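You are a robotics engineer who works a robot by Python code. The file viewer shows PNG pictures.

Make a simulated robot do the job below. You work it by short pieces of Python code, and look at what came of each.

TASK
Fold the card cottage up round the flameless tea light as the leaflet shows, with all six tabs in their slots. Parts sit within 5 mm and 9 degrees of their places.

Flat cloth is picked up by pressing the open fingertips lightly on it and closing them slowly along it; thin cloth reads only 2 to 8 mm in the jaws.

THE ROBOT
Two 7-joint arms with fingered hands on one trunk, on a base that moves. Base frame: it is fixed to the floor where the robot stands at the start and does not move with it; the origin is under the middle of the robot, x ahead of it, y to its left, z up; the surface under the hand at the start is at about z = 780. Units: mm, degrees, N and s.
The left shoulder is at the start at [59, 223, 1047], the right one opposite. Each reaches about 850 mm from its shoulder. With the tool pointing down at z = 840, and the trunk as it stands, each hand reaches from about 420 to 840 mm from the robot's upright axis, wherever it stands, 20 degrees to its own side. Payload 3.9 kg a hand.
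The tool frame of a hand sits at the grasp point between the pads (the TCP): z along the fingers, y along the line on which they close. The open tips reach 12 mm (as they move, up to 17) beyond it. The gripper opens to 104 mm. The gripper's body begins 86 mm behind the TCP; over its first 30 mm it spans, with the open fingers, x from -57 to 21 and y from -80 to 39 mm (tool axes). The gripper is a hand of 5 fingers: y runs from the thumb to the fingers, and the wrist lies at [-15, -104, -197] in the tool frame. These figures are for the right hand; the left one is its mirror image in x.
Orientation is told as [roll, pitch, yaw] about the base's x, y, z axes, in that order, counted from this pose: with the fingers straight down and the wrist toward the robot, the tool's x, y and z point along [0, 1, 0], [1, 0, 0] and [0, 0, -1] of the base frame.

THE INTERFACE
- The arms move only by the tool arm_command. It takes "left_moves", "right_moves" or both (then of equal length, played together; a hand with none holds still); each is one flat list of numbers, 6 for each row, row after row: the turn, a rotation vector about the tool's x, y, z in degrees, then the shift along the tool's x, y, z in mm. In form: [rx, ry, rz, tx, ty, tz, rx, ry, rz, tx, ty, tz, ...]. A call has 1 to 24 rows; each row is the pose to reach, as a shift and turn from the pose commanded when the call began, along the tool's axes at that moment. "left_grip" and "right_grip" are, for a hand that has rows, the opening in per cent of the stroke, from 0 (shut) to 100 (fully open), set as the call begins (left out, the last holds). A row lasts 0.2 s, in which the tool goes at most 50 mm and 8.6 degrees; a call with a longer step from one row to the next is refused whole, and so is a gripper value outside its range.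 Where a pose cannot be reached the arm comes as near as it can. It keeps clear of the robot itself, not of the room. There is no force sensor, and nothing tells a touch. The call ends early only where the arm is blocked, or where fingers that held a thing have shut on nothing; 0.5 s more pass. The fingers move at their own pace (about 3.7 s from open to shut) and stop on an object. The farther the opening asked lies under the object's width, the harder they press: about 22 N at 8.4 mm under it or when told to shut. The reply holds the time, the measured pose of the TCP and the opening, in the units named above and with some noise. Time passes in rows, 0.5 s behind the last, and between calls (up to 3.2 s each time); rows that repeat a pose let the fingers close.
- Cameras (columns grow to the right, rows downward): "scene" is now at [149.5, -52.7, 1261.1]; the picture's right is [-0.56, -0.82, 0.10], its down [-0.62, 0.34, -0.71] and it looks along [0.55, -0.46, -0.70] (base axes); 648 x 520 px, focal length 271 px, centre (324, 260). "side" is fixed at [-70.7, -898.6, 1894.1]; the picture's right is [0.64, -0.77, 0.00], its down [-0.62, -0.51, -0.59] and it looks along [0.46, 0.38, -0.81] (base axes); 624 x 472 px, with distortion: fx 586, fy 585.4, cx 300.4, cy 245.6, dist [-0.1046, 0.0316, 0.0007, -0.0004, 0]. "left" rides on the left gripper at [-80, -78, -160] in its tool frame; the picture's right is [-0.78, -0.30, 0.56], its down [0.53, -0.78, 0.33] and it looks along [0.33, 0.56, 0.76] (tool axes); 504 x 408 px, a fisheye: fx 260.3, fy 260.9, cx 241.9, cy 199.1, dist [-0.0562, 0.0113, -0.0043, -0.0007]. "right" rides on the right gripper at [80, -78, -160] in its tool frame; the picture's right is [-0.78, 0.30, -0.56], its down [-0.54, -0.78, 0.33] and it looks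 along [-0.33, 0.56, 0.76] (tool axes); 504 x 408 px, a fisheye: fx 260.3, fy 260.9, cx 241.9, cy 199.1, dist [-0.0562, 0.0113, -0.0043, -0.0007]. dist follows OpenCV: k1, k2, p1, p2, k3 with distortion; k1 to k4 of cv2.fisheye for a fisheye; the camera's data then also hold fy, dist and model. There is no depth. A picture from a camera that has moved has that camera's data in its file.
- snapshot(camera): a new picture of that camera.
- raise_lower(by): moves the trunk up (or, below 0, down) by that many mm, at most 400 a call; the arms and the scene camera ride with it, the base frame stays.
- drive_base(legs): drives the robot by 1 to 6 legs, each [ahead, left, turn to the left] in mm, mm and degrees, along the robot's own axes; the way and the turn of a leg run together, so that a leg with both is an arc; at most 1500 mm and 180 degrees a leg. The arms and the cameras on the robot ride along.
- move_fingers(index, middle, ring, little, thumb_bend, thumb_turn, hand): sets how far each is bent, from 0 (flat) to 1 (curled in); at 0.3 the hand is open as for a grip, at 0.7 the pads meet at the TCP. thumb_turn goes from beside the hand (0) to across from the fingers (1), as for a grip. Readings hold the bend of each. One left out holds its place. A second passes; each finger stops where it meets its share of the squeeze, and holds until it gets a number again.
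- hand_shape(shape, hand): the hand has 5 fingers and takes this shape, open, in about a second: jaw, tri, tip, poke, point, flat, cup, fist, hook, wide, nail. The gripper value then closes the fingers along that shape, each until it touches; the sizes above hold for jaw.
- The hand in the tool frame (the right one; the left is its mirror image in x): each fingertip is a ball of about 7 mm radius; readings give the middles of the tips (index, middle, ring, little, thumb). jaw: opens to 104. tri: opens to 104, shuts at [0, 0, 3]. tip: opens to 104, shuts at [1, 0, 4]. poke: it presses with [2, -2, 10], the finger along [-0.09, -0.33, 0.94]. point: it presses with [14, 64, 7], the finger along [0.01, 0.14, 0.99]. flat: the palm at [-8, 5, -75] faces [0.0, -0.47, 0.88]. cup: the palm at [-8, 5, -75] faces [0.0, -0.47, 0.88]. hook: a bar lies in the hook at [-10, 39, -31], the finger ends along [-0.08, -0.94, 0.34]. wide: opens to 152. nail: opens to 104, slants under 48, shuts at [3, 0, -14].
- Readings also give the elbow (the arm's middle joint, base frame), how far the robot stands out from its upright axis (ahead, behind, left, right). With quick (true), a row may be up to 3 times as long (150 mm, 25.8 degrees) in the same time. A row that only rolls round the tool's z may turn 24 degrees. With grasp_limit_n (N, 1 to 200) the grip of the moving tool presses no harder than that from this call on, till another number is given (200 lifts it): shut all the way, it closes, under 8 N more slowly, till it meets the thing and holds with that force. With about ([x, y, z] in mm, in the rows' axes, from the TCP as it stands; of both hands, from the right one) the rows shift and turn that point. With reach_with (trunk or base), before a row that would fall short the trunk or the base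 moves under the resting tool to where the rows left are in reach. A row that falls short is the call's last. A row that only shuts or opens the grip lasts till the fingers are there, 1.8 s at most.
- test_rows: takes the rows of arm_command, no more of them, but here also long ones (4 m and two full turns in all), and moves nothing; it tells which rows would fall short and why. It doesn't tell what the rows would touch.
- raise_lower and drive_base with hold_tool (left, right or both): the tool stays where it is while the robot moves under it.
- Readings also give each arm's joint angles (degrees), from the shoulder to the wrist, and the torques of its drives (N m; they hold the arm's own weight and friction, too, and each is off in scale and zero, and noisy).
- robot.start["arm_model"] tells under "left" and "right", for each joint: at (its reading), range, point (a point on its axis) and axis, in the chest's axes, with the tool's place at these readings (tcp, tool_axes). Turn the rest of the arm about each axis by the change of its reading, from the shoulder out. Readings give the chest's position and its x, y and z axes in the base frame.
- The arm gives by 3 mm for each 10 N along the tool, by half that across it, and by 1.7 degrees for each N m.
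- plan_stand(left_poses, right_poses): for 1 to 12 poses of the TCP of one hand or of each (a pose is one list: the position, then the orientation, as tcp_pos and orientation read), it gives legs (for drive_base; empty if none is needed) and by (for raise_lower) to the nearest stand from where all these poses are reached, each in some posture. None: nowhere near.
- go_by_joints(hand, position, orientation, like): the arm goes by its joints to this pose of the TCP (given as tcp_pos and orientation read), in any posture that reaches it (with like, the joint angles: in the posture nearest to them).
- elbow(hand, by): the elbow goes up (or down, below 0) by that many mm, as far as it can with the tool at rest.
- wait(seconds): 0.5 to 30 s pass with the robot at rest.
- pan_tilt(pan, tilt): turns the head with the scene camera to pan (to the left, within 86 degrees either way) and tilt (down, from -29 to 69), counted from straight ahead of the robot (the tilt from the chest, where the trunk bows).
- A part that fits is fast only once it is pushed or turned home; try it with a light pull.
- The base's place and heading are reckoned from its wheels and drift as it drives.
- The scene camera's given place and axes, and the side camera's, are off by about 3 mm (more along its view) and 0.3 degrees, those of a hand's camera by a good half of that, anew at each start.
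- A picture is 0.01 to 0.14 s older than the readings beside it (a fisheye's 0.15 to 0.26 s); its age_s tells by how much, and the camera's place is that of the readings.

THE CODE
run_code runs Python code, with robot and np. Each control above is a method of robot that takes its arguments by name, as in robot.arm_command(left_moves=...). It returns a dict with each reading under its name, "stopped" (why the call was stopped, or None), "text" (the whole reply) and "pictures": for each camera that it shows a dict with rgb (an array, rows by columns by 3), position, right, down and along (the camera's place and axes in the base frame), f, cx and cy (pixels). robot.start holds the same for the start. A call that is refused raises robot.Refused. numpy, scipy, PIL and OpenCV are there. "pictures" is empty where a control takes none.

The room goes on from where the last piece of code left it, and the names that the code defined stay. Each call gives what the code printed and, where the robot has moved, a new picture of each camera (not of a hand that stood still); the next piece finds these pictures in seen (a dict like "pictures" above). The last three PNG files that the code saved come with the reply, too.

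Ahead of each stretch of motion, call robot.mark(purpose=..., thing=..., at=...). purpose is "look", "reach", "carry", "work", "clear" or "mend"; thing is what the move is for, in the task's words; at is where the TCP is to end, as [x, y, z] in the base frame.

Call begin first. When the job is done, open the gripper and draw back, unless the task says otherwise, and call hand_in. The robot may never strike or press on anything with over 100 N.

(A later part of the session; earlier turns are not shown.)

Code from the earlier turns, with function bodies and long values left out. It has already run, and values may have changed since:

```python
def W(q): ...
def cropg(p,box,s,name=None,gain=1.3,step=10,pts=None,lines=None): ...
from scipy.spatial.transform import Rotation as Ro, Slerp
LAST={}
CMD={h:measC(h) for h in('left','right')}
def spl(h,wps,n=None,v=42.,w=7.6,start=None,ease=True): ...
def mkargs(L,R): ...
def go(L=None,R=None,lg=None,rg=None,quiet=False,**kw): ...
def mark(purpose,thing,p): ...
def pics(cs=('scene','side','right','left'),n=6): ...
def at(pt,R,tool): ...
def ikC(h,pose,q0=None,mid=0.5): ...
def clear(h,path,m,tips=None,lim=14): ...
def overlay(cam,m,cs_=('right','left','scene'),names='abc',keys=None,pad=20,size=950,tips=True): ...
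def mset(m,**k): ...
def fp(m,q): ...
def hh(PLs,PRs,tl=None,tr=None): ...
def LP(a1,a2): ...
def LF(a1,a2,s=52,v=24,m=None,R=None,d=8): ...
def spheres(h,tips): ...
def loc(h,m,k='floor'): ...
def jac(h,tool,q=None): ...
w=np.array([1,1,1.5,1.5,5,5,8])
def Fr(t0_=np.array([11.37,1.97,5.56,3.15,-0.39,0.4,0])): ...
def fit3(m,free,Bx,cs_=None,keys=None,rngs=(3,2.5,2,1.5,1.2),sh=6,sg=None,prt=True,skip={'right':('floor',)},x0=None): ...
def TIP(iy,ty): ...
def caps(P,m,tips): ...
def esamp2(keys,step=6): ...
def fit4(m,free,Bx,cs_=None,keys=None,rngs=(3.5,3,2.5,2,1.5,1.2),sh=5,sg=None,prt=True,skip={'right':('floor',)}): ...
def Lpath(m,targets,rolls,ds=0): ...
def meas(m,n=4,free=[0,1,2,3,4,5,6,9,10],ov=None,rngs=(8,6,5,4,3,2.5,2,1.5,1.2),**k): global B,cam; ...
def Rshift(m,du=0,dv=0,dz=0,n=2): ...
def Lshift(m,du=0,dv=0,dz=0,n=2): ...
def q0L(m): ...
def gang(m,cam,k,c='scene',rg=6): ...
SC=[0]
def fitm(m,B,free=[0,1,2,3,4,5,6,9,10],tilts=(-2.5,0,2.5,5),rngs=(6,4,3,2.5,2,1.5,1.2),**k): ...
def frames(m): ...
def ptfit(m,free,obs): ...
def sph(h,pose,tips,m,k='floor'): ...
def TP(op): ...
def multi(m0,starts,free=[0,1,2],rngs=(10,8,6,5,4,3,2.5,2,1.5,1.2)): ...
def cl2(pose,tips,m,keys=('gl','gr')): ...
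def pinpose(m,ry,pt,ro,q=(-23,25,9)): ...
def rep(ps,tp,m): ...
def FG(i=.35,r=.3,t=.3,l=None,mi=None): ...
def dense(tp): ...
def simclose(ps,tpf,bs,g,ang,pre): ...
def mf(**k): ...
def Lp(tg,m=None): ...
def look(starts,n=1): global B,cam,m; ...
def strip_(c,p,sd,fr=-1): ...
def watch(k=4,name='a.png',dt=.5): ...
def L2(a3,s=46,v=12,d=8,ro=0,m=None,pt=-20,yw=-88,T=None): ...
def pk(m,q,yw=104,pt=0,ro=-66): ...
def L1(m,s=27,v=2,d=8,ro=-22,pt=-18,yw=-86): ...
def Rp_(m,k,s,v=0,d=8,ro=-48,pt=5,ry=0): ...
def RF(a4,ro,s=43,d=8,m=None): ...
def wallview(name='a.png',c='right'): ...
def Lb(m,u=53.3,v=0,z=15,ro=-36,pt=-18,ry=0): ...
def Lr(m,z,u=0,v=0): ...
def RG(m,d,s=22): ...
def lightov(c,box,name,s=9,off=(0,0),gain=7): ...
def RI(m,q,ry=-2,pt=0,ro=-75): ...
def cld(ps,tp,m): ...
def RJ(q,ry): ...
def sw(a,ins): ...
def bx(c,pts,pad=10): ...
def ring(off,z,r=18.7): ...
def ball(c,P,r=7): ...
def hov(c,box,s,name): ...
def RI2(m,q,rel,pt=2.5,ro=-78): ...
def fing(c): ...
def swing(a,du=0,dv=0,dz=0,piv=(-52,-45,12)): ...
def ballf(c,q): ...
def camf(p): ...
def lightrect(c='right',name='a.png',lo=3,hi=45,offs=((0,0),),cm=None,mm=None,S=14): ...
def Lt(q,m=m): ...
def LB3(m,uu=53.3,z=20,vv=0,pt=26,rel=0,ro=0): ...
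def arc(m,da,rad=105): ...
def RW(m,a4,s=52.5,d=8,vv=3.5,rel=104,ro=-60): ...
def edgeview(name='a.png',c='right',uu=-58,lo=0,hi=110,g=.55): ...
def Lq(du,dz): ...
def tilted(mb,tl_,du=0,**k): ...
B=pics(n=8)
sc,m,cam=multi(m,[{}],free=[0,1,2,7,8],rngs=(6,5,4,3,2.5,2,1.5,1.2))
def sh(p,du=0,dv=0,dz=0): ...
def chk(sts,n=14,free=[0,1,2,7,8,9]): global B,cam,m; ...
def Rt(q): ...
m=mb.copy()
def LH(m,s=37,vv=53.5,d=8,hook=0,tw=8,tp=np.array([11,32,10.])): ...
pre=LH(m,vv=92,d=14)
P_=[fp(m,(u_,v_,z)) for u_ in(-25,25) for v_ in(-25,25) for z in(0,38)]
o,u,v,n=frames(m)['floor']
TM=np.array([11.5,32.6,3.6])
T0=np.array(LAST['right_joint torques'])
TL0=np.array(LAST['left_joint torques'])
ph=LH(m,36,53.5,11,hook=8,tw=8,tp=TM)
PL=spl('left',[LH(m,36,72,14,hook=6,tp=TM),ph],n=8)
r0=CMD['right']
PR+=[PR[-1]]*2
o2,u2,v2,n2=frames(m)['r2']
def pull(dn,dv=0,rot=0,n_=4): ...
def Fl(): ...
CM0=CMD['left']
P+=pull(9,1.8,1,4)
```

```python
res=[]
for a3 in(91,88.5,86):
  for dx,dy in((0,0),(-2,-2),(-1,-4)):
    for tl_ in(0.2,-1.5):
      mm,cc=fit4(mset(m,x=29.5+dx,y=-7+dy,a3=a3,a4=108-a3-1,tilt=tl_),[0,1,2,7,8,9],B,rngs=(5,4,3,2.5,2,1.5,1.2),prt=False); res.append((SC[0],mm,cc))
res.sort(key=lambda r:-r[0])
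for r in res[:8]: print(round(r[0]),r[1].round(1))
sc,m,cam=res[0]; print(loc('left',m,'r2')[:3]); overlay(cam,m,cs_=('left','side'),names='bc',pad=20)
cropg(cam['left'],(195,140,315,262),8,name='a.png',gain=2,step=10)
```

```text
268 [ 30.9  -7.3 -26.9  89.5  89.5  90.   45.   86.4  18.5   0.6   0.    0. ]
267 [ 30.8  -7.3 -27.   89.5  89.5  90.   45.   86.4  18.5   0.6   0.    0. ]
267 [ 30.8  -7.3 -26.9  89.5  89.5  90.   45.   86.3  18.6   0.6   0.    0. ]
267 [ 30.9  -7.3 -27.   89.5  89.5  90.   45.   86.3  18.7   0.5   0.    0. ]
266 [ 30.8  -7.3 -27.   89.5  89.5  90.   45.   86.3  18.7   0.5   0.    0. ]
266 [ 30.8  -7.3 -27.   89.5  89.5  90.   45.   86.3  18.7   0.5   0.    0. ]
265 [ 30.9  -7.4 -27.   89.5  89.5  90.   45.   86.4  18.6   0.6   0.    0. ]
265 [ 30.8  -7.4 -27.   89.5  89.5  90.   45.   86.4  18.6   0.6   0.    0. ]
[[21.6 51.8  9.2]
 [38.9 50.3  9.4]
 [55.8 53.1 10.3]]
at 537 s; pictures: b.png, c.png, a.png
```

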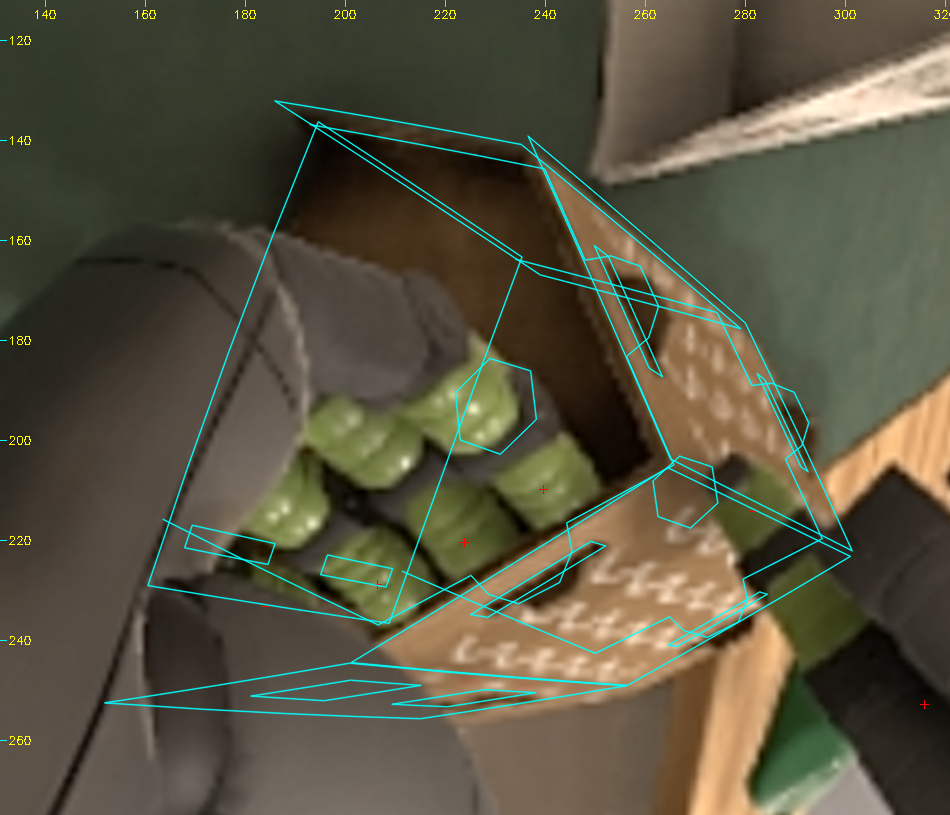

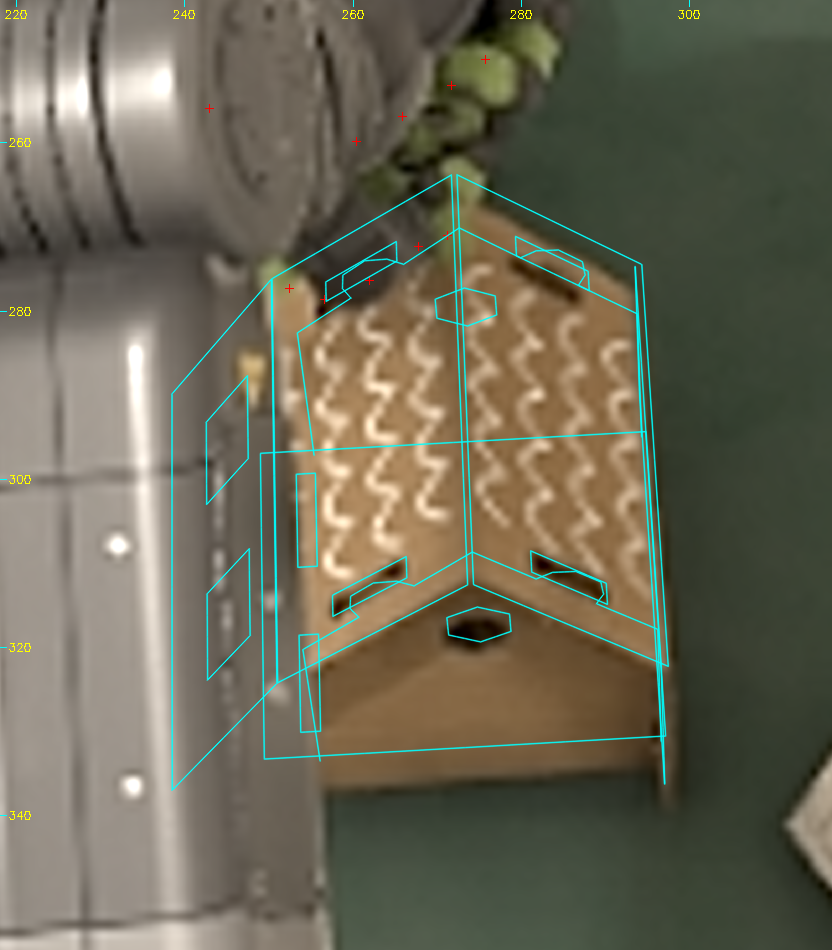

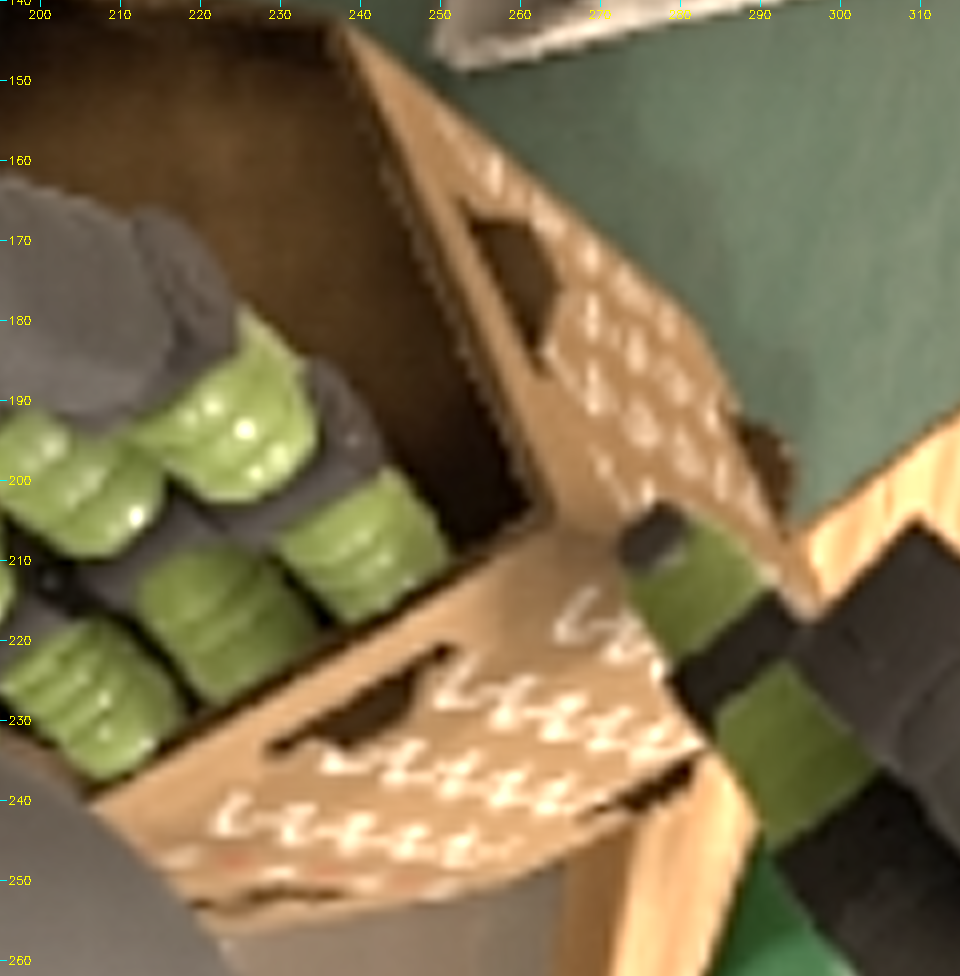

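```python
res=[]; print(fp(mset(m,roll=3,tilt=0),(0,45,0)),fp(mset(m,roll=3,tilt=0),(0,-45,0)),fp(mset(m,roll=-3,tilt=0),(0,45,0)))
for a3 in(90,87):
  for dv_ in(-4,-8):
    for ro_ in(0.2,-2,2):
      mm,cc=fit4(mset(m,x=30+dv_*v[0],y=-7+dv_*v[1],a3=a3,a4=107-a3,tilt=-0.2,roll=ro_),[0,1,2,7,8,9,10],B,rngs=(6,5,4,3,2.5,2,1.5,1.2),prt=False); res.append((SC[0],mm,cc))
res.sort(key=lambda r:-r[0])
for r in res[:8]: print(round(r[0]),r[1].round(1))
sc,m,cam=res[0]; print(loc('left',m,'r2')[:3],loc('right',m)[0]); overlay(cam,m,cs_=('left','side'),names='bc',pad=20)
```

```text
[51.23256658 32.67532863  5.7088656 ] [ 10.50764414 -47.44517043   0.99862953] [51.27999553 32.76863835 -3.71160653]
286 [ 30.4 -12.6 -27.8  89.5  89.5  90.   45.   85.3  18.6   1.8  -1.6   0. ]
285 [ 30.4 -12.5 -27.8  89.5  89.5  90.   45.   85.4  18.6   1.8  -1.5   0. ]
285 [ 30.4 -12.6 -27.8  89.5  89.5  90.   45.   85.3  18.5   1.9  -1.5   0. ]
285 [ 30.4 -12.5 -27.8  89.5  89.5  90.   45.   85.4  18.6   1.8  -1.5   0. ]
285 [ 30.4 -12.6 -27.8  89.5  89.5  90.   45.   85.3  18.6   1.8  -1.5   0. ]
285 [ 30.4 -12.6 -27.8  89.5  89.5  90.   45.   85.3  18.6   1.8  -1.5   0. ]
284 [ 30.4 -12.5 -27.8  89.5  89.5  90.   45.   85.3  18.6   1.8  -1.5   0. ]
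284 [ 27.9 -11.9 -27.9  89.5  89.5  90.   45.   86.7  18.5   0.4  -1.6   0. ]
[[20.9 54.2  7.8]
 [38.2 52.9  8. ]
 [55.1 55.8  8.7]] [ -2.4  37.  114.3]
at 537 s; pictures: b.png, c.png
```

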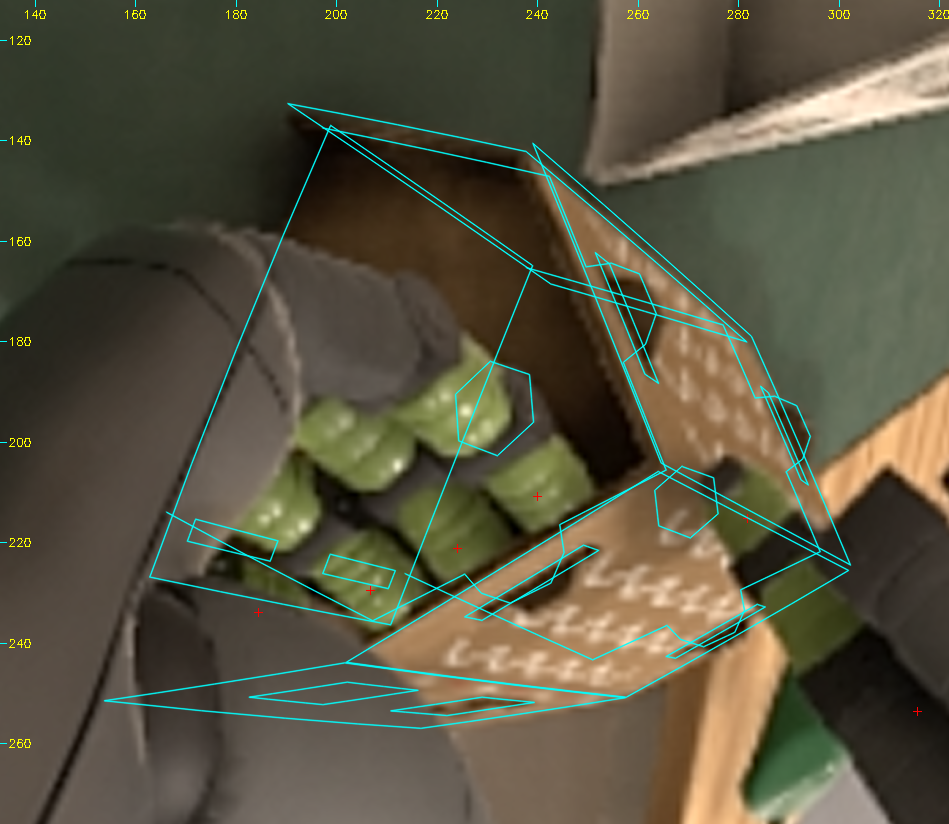

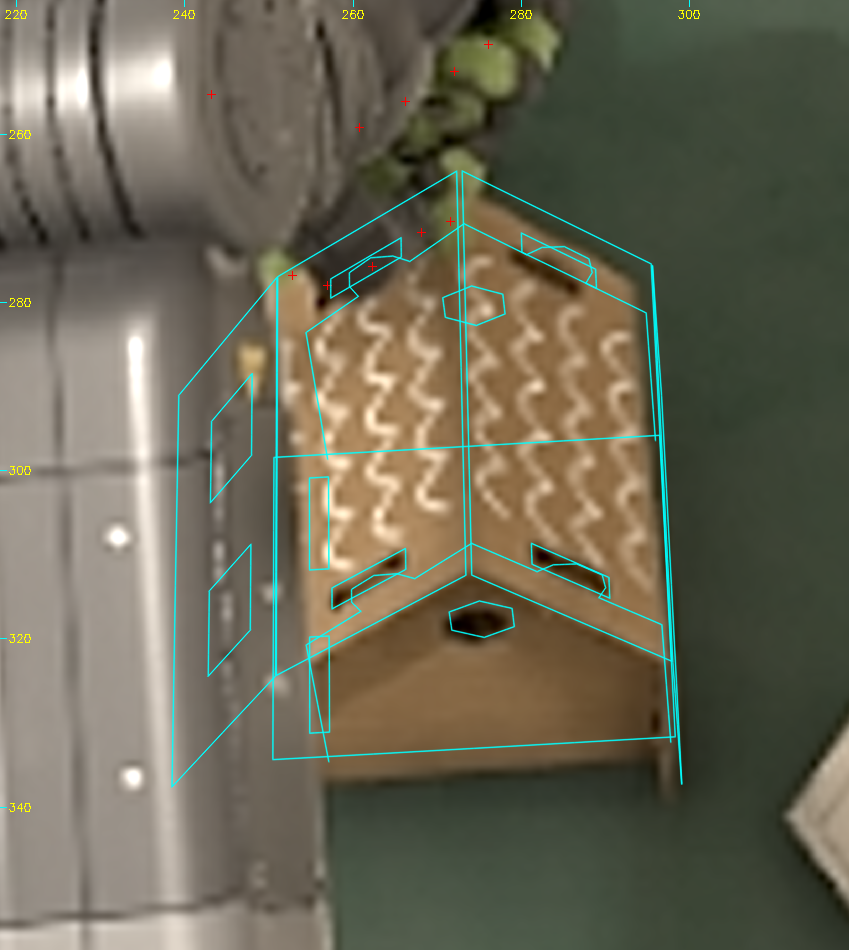

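```python
res=[]
for a3 in(90,87):
  for dv_ in(-11,-14,-17):
    for ro_ in(-4,-6):
      mm,cc=fit4(mset(m,x=30+dv_*v[0],y=-6+dv_*v[1],a3=a3,a4=107-a3,tilt=0.2,roll=ro_,yaw=-29),[0,1,2,7,8,9,10],B,rngs=(6,5,4,3,2.5,2,1.5,1.2),prt=False); res.append((SC[0],mm,cc))
res.sort(key=lambda r:-r[0])
for r in res[:6]: print(round(r[0]),r[1].round(1))
sc,m,cam=res[0]; m,cam=fit4(m,[0,1,2,7,8,9,10,11],B); print(loc('left',m,'r2')[:3],loc('right',m)[0]); overlay(cam,m,cs_=('left','side'),names='bc',pad=20)
```

```text
287 [ 27.  -12.4 -27.9  89.5  89.5  90.   45.   87.2  18.2   0.1  -1.8   0. ]
287 [ 30.3 -12.7 -27.8  89.5  89.5  90.   45.   85.3  18.6   1.9  -1.6   0. ]
286 [ 30.4 -12.6 -27.8  89.5  89.5  90.   45.   85.4  18.6   1.8  -1.6   0. ]
286 [ 30.4 -12.7 -27.8  89.5  89.5  90.   45.   85.3  18.6   1.9  -1.6   0. ]
286 [ 30.4 -12.7 -27.8  89.5  89.5  90.   45.   85.3  18.6   1.9  -1.6   0. ]
285 [ 30.4 -12.7 -27.8  89.5  89.5  90.   45.   85.3  18.6   1.9  -1.6   0. ]
fit [24.7, -10.6, -28.0, 89.5, 89.5, 90.0, 45.0, 89.0, 18.1, -1.3, -2.1, 4.5] sd [0.85 0.94 0.13 0.27 0.45 0.28 0.16 0.86] {'scene': 81, 'side': 86, 'right': 110, 'left': 101} med 0.24
[[21.4 54.4  7.8]
 [38.7 53.1  7.8]
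 [55.6 56.1  8.4]] [ -3.   36.9 113.6]
at 537 s; pictures: b.png, c.png
```

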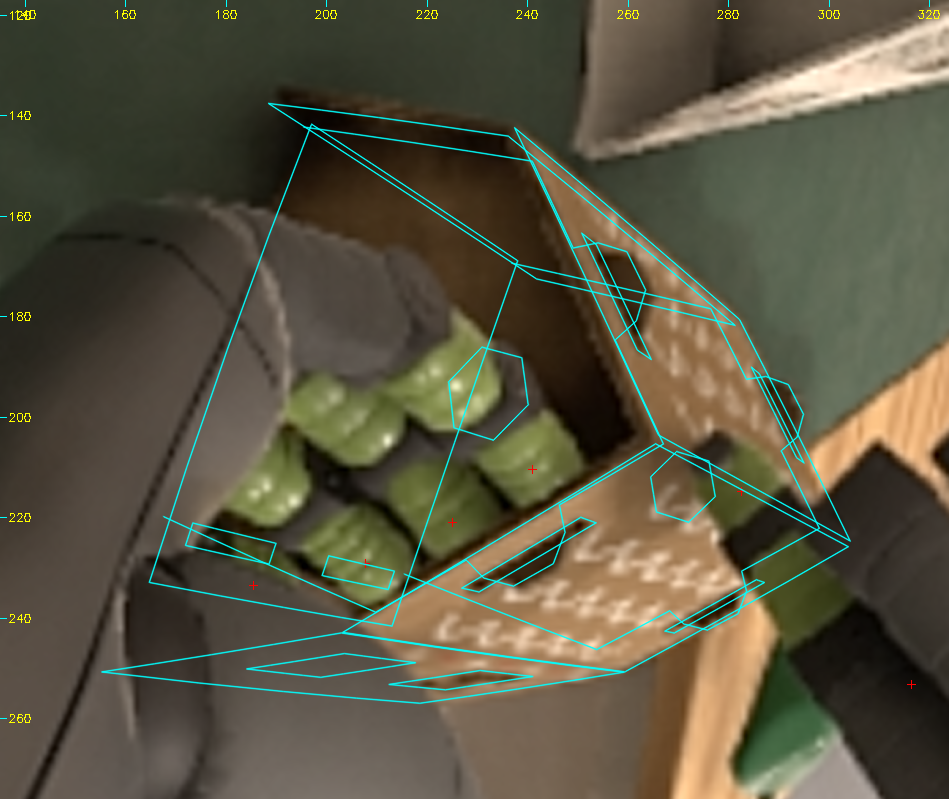

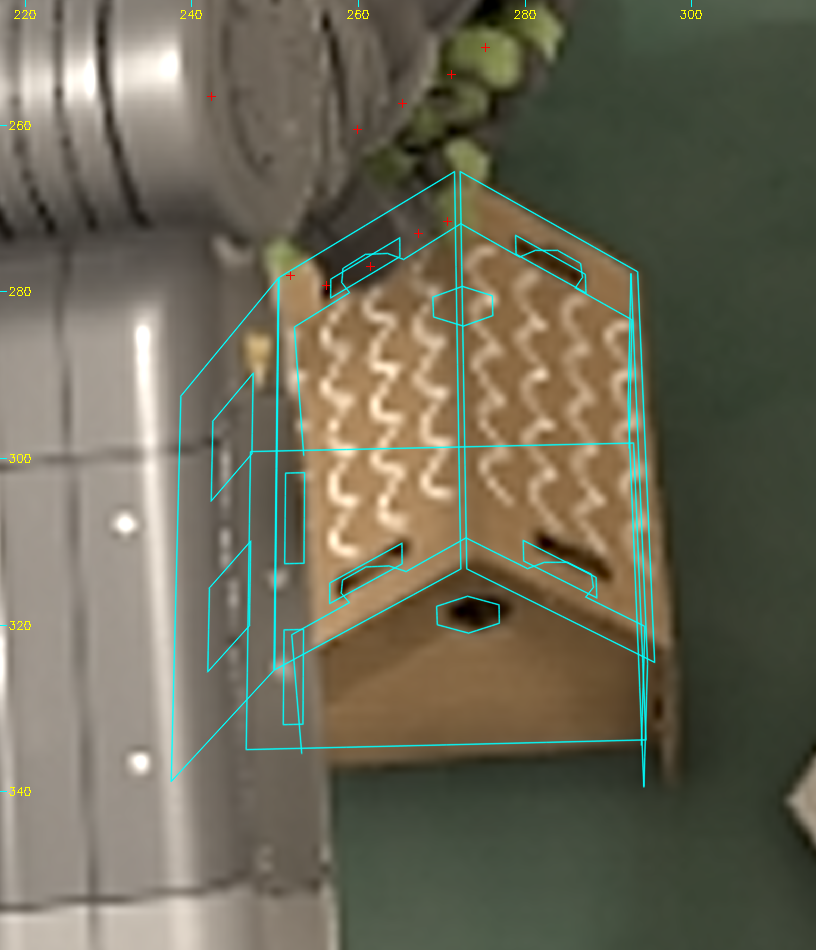

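```python
res=[]
ref=fp(m,(0,40,105))
for a3 in(89,87):
  for ro_ in(-3,-4.5,-6):
    for tl_ in(0.1,1.2):
      for yw in(-27,-28.5):
        m0=mset(m,a3=a3,a4=107-a3,tilt=tl_,roll=ro_,yaw=yw,z=-ro_*1.7); d_=ref-fp(m0,(0,40,105)); m0=mset(m0,x=m0[0]+d_[0],y=m0[1]+d_[1])
        mm,cc=fit4(m0,[0,1,2,7,8,9,10,11],B,rngs=(4,3,2.5,2,1.5,1.2),prt=False); res.append((SC[0],mm,cc))
res.sort(key=lambda r:-r[0])
for r in res[:8]: print(round(r[0]),r[1].round(1))
sc,m,cam=res[0]; print(loc('left',m,'r2')[:3],loc('right',m)[0]); overlay(cam,m,cs_=('left','side'),names='bc',pad=20)
```

```text
295 [ 24.6 -10.5 -28.   89.5  89.5  90.   45.   89.1  18.1  -1.4  -2.1   4.7]
294 [ 24.7 -10.7 -28.   89.5  89.5  90.   45.   89.   18.   -1.3  -2.1   4.6]
294 [ 24.7 -10.6 -28.   89.5  89.5  90.   45.   89.   18.1  -1.3  -2.1   4.6]
293 [ 24.8 -14.5 -26.4  89.5  89.5  90.   45.   89.   16.4  -0.6  -4.9   9.3]
292 [ 25.6 -11.3 -27.9  89.5  89.5  90.   45.   88.5  17.7  -0.9  -1.9   3.6]
292 [ 25.4 -11.3 -27.9  89.5  89.5  90.   45.   88.6  17.8  -0.9  -1.9   3.7]
291 [ 25.5 -11.3 -27.9  89.5  89.5  90.   45.   88.5  17.8  -0.9  -1.9   3.6]
291 [ 24.1 -12.5 -26.6  89.5  89.5  90.   45.   89.1  15.9  -1.2  -4.2  10. ]
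[[21.4 54.3  7.9]
 [38.8 53.   7.9]
 [55.7 56.   8.5]] [ -3.   36.9 113.4]
at 537 s; pictures: b.png, c.png
```

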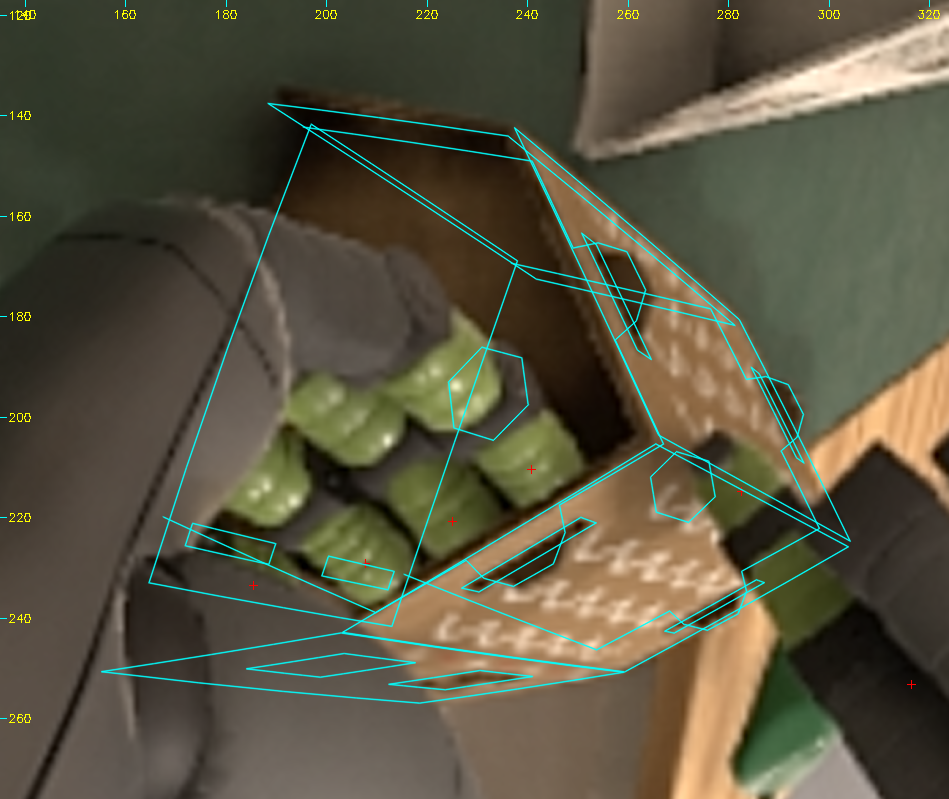

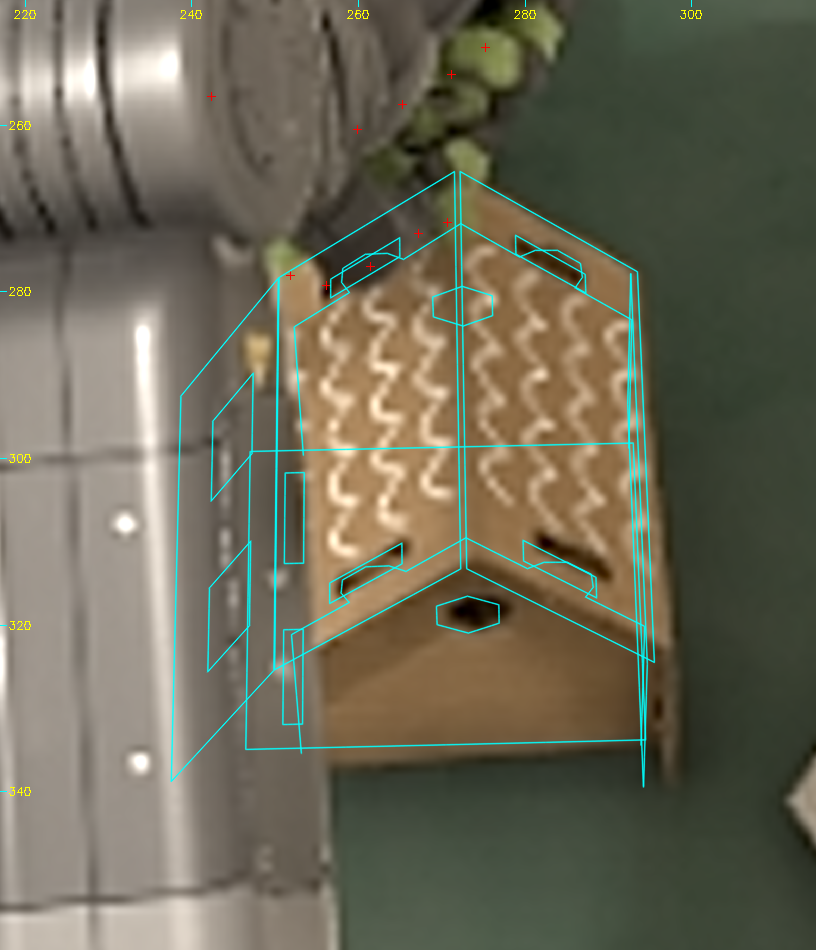

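```python
m=res[3][1].copy(); M89=m.copy(); IM89=cam['left']['rgbf'].copy()
o,u,v,n=frames(mset(m,tilt=0,roll=0,z=0))['floor']; o2,u2,v2,n2=frames(mset(m,tilt=0,roll=0,z=0))['r2']
P=pull(5,-3,0,4); PR=spl('right',[sh(CMD['right'],0,-1,-2)],n=4)
mark('work','roof',P[-1][0])
go(L=P,R=PR,quiet=True); print(LAST['left_fingertips'][:3],LAST['right_fingertips'][0],Fr(T0),Fl())
def chk3(n=14,a3s=(89,86),ros=(-.1,-2.5,-5),yws=(-1.5,1.5)):
    global B,m,cam,res
    B=pics(n=n); res=[]; ref=fp(m,(0,40,105))
    for a3 in a3s:
      for ro_ in ros:
        for yw in yws:
            m0=mset(m,a3=a3,a4=17.5,tilt=-.1,roll=ro_,yaw=m[2]+yw,z=-ro_*1.8); d_=ref-fp(m0,(0,40,105)); m0=mset(m0,x=m0[0]+d_[0],y=m0[1]+d_[1])
            mm,cc=fit4(m0,[0,1,2,7,8,9,10,11],B,rngs=(6,5,4,3,2.5,2,1.5,1.2),prt=False); res.append((SC[0],mm,cc))
    res.sort(key=lambda r:-r[0])
    for r in res[:5]: print(round(r[0]),r[1].round(1))
    sc,m,cam=res[0]; print(loc('left',m,'r2')[:3].tolist(),loc('right',m)[0])
chk3(); overlay(cam,m,cs_=('left','side'),names='bc',pad=20); cropg(cam['left'],(195,140,315,262),8,name='a.png',gain=2,step=10)
```

```text
left err [-0.7 -0.6 -2.5] [ 0.3 -0.1 -0.3]
right err [0.8 1.6 7.5] [ 0.5 -0.7  0.2]
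[[-5.9, 32.0, 3.7], [11.5, 33.5, 3.7], [27.6, 32.4, 0.4]] [2.8, -5.4, 1.2] [-1.1 -1.9 13.3] [ 0.   0.2 -0.1]
194 [ 29.6  -4.9 -24.6  89.5  89.5  90.   45.   84.1  22.8  -0.7   1.5   2. ]
194 [ 27.4  -8.  -25.   89.5  89.5  90.   45.   82.5  25.4  -0.4   0.4   5.9]
193 [ 29.7  -4.8 -24.6  89.5  89.5  90.   45.   84.7  21.9  -0.7   1.6   2. ]
192 [ 30.4  -8.  -25.1  89.5  89.5  90.   45.   76.7  30.9  -0.4   0.5   1.4]
191 [ 29.7  -4.9 -24.6  89.5  89.5  90.   45.   84.3  22.5  -0.6   1.6   1.8]
[[21.4, 53.6, 3.7], [38.7, 52.6, 6.1], [54.9, 55.4, 6.7]] [ -0.9  33.8 110.1]
at 539 s; pictures: scene, left, side, b.png, c.png, a.png
```

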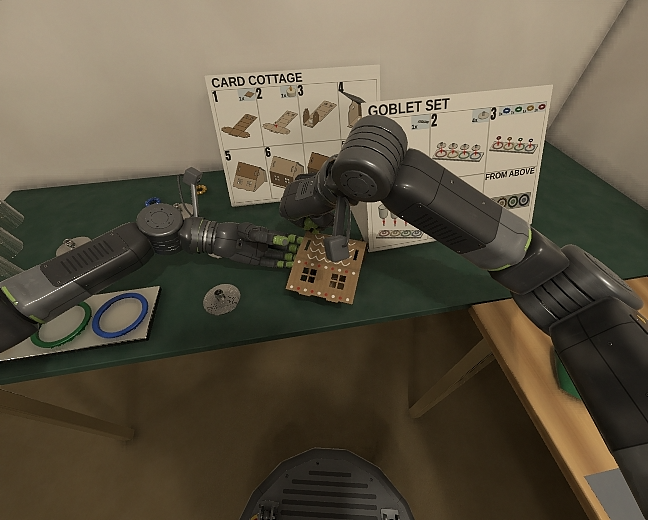

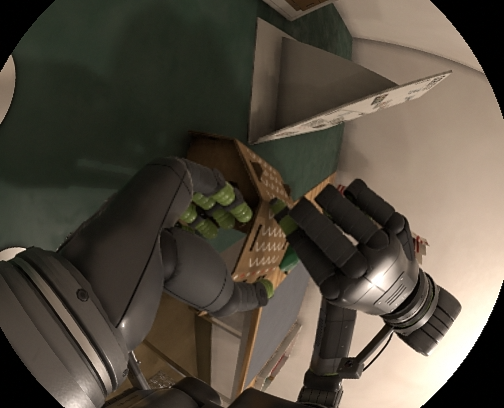

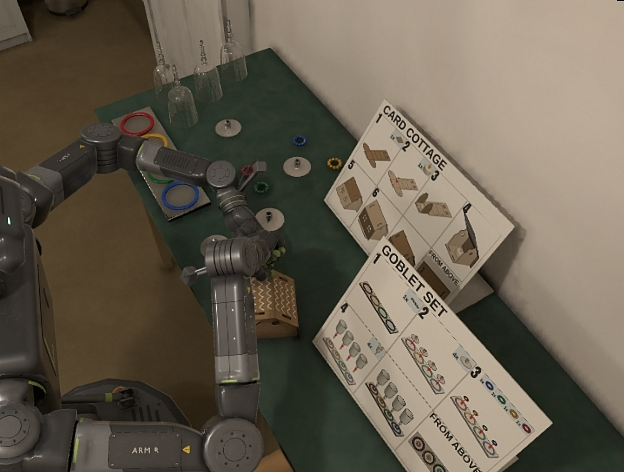

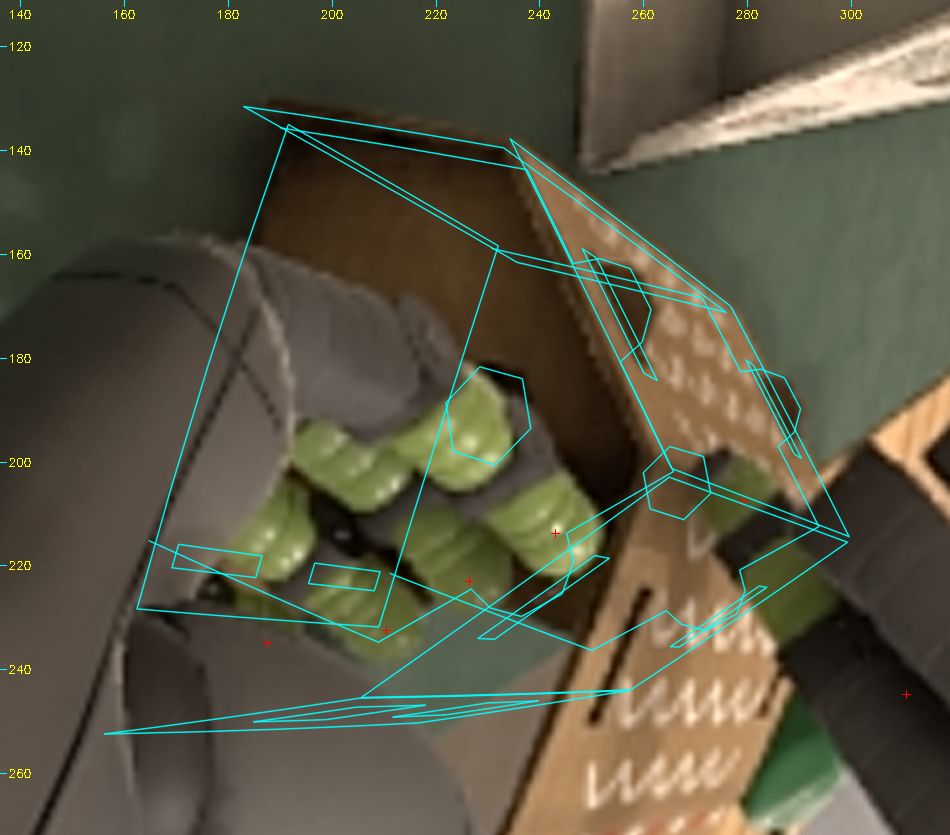

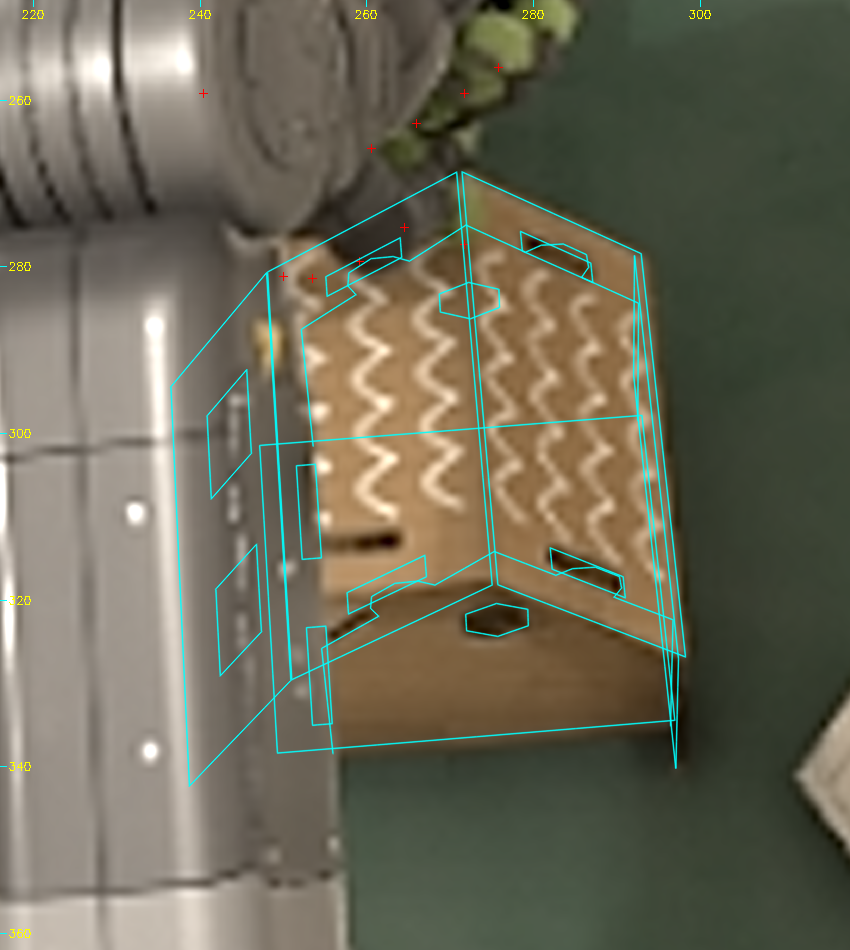

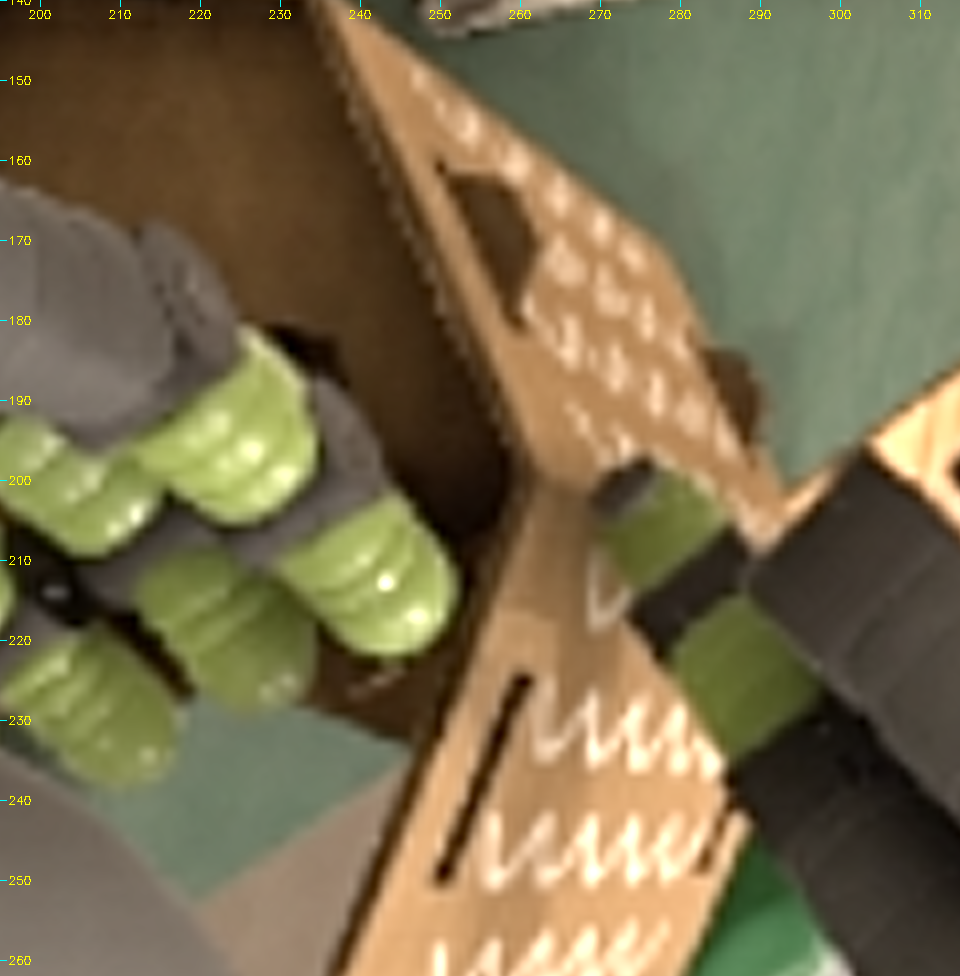

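```python
res=[]; mq=mset(m,tilt=0,roll=0,z=0)
for a3 in(48,53,58):
  for a4 in(12,18):
    for dy in(-2,-5):
        mm,cc=fit4(mset(mq,a3=a3,a4=a4,x=29,y=-5+dy,yaw=-25),[0,1,2,7,8],B,rngs=(9,7,5,4,3,2.5,2,1.5,1.2),prt=False); res.append((SC[0],mm,cc))
res.sort(key=lambda r:-r[0])
for r in res[:4]: print(round(r[0]),r[1].round(1))
sc,m,cam=res[0]; mm,_=fit4(m,[0,1,2,7,8,9,10,11],B); print(SC); print(loc('left',m).tolist(),loc('right',m)[0]); overlay(cam,m,cs_=('left','side','right'),names='abc',pad=20)
```

```text
320 [ 28.6 -13.6 -25.3  89.5  89.5  90.   45.   48.3  15.8   0.    0.    0. ]
320 [ 28.6 -13.6 -25.3  89.5  89.5  90.   45.   48.2  15.9   0.    0.    0. ]
320 [ 28.6 -13.6 -25.4  89.5  89.5  90.   45.   48.3  15.8   0.    0.    0. ]
320 [ 28.6 -13.6 -25.4  89.5  89.5  90.   45.   48.3  15.8   0.    0.    0. ]
fit [28.0, -14.6, -25.4, 89.5, 89.5, 90.0, 45.0, 48.1, 16.0, 0.0, -0.3, -0.1] sd [0.85 0.91 0.12 0.32 0.6  0.22 0.15 0.84] {'scene': 94, 'side': 107, 'right': 88, 'left': 90} med 0.18
[325.50097657093727]
[[-17.2, 59.3, 93.0], [-29.3, 58.4, 80.4], [-41.7, 61.4, 69.9], [-49.8, 72.2, 55.4], [-63.6, 73.7, 136.5]] [ -2.7  39.1 113.6]
at 539 s; pictures: a.png, b.png, c.png
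```

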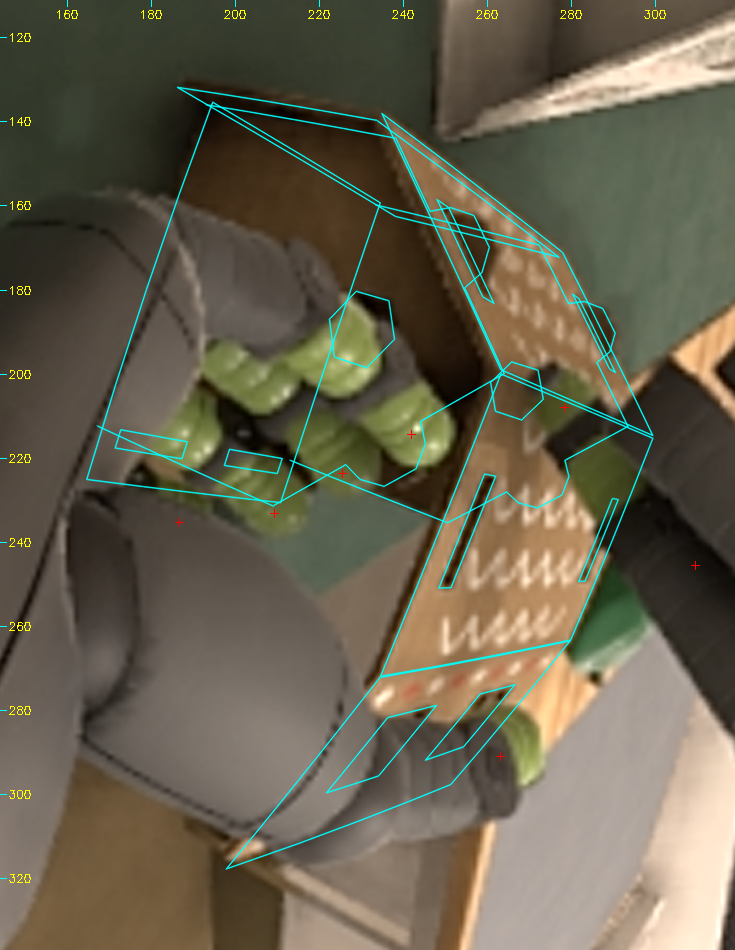

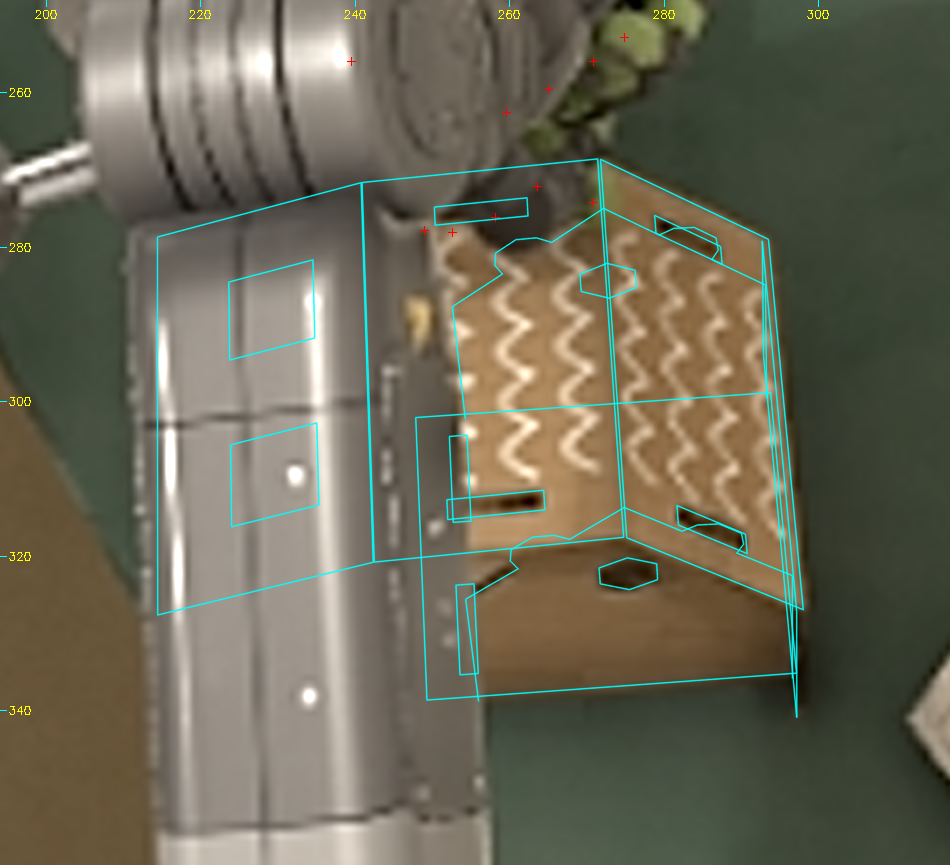

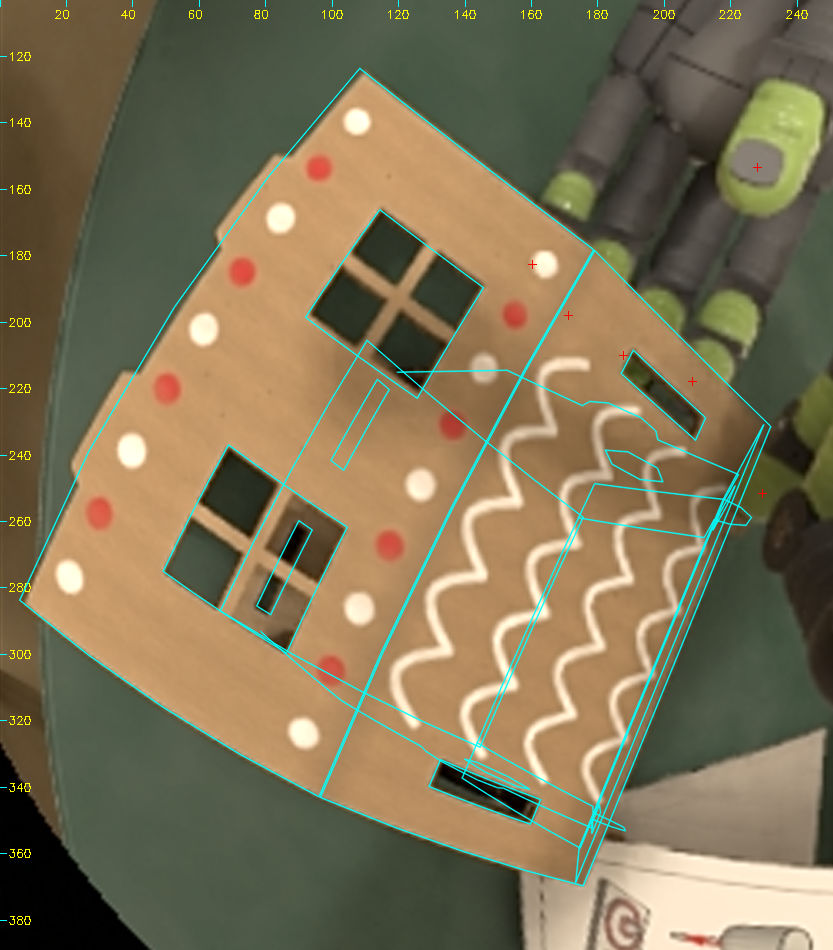

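```python
M90=m.copy(); o,u,v,n=frames(m)['floor']; Fm=np.array([u,v,n])
def LW(m,s=39,vv=49,d=0,tw=-4):
    o2,u2,v2,n2=frames(m)['front']; vf=frames(m)['floor'][2]
    R_=np.array([np.cross(n2,-vf),n2,-vf]).T@Ro.from_euler('y',-tw,degrees=True).as_matrix()
    return (o2+s*u2+vv*vf+d*n2,R_)
mg=mset(m,a3=46,a4=28); pg=LW(mg)
l0=CMD['left']; PA=spl('left',[sh(l0,-3,16,0),LW(mg,vv=82,d=2),pg],n=9)
clear('left',PA,m); hh(PA,[CMD['right']]*9)
FOLD=[(45,42,-6),(44.5,58,-8),(44,76,-10)]
PF=spl('left',[LW(mset(m,a3=a,a4=b),tw=c) for a,b,c in FOLD],n=9,start=pg)
tl0=np.array([[-6,8,4],[11,8,4],[27,8,0],[42,10,-12],[0,-9,3.]])
clear('left',PF[-1:],mset(m,a3=44,a4=76),tl0,25); hh([pg]+PF,[CMD['right']]*10,tl0)
for p in(pg,PF[-1]): qq,e,el=ikC('left',p); print(qq.round(0),round(e,1),el.round(0)[3:].tolist())
a_,ra_,na_=spheres('left',tl0); X=PF[-1][0]+a_@PF[-1][1].T; d=np.linalg.norm(X-[-1,225,28],axis=1)-ra_; print(d.min().round(0),na_[d.argmin()])
print(robot.test_rows(**mkargs(PA+PF,None))['text'][:100])
```

```text
left {'r2': (9.0, 'iT', 0)}
hands (10.0, 'iT', 'im', 0)
left {'gl': (1.3, 'mD', 0), 'r2': (24.5, 'im', 0), 'front': (-0.5, 't1.0', 0), 'table': (16.2, 'lP', 0), 'foot': (23.2, 'flange', 0)}
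hands (31.8, 'iP', 'iD', 9)
[ 75.  60. -76. 111. 119. -46.  90.] 0.0 [[-157.0, 536.0, 194.0], [-95.0, 459.0, 185.0], [-1.0, 277.0, 177.0], [-7.0, 231.0, 147.0]]
[ 56.  59. -64. 111. 120. -24.  38.] 0.0 [[-183.0, 538.0, 143.0], [-120.0, 463.0, 129.0], [-19.0, 285.0, 116.0], [-11.0, 233.0, 100.0]]
27.0 flange
every row is in reach
left fingertips at the last pose, as now bent (base frame): [[380.0, -400.0, 8
at 539 s; pictures: scene, side
```

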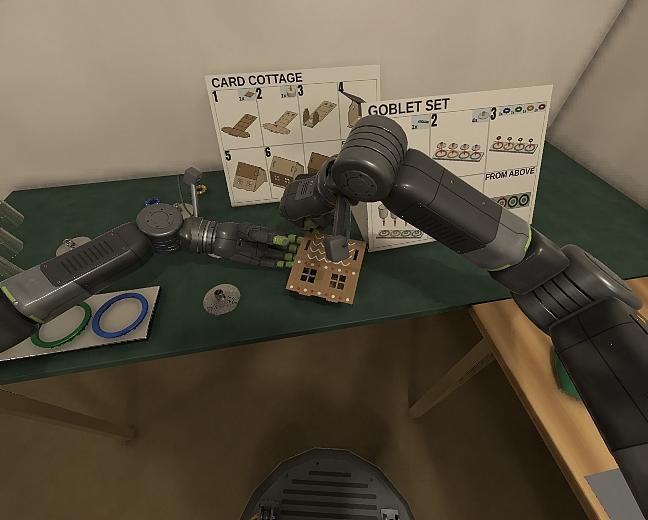

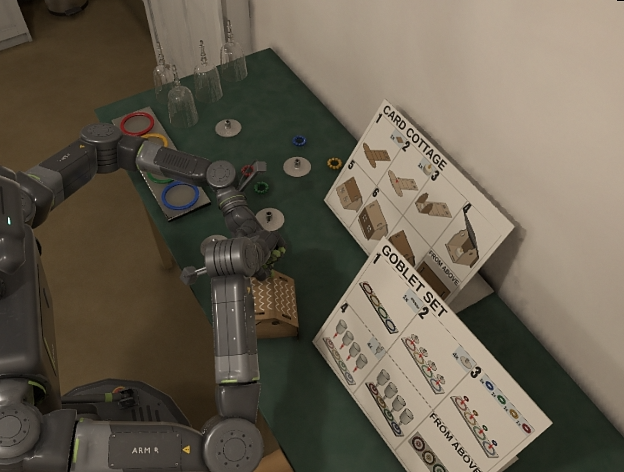

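```python
mark('reach','front wall',pg[0])
go(L=PA,lg=34,quiet=True)
go(L=[pg],lg=0,quiet=True,grasp_limit_n=14); print(LAST['left_opening'],LAST['left_fingertips'],Fr(T0))
chk([dict(a3=46,a4=28),dict(a3=50,a4=20)],free=[0,1,2,7,8],n=6); print(loc('left',m,'front')); overlay(cam,m,cs_=('left','right'),names='bc',pad=30)
```

```text
left err [-0.5 -0.7 -0.1] [ 0.1 -0.2 -0.1]
left err [ 0.3 -1.4 -1.4] [ 0.  -0.2 -0.1]
0.1 [[-6.2, 7.1, 4.3], [10.4, 6.2, 2.6], [28.7, 3.1, 1.3], [42.8, 4.4, -12.1], [0.0, -7.6, 3.0]] [-3.8 -2.1 14.4]
267 [ 32.4  -7.8 -24.4  89.5  89.5  90.   45.   55.3   3.9   0.    0.    0. ] 
 [[-89.1, 37.8, 80.5], [-103.8, 40.9, 73.2], [-121.1, 43.8, 67.1]] [ -2.5  39.8 111.7]
[[28.6 37.8  6.6]
 [44.6 40.9 10. ]
 [62.9 43.8 11.7]
 [75.  58.4 16.4]
 [38.2 39.7 -6. ]]
at 543 s; pictures: scene, left, side, b.png, c.png
```

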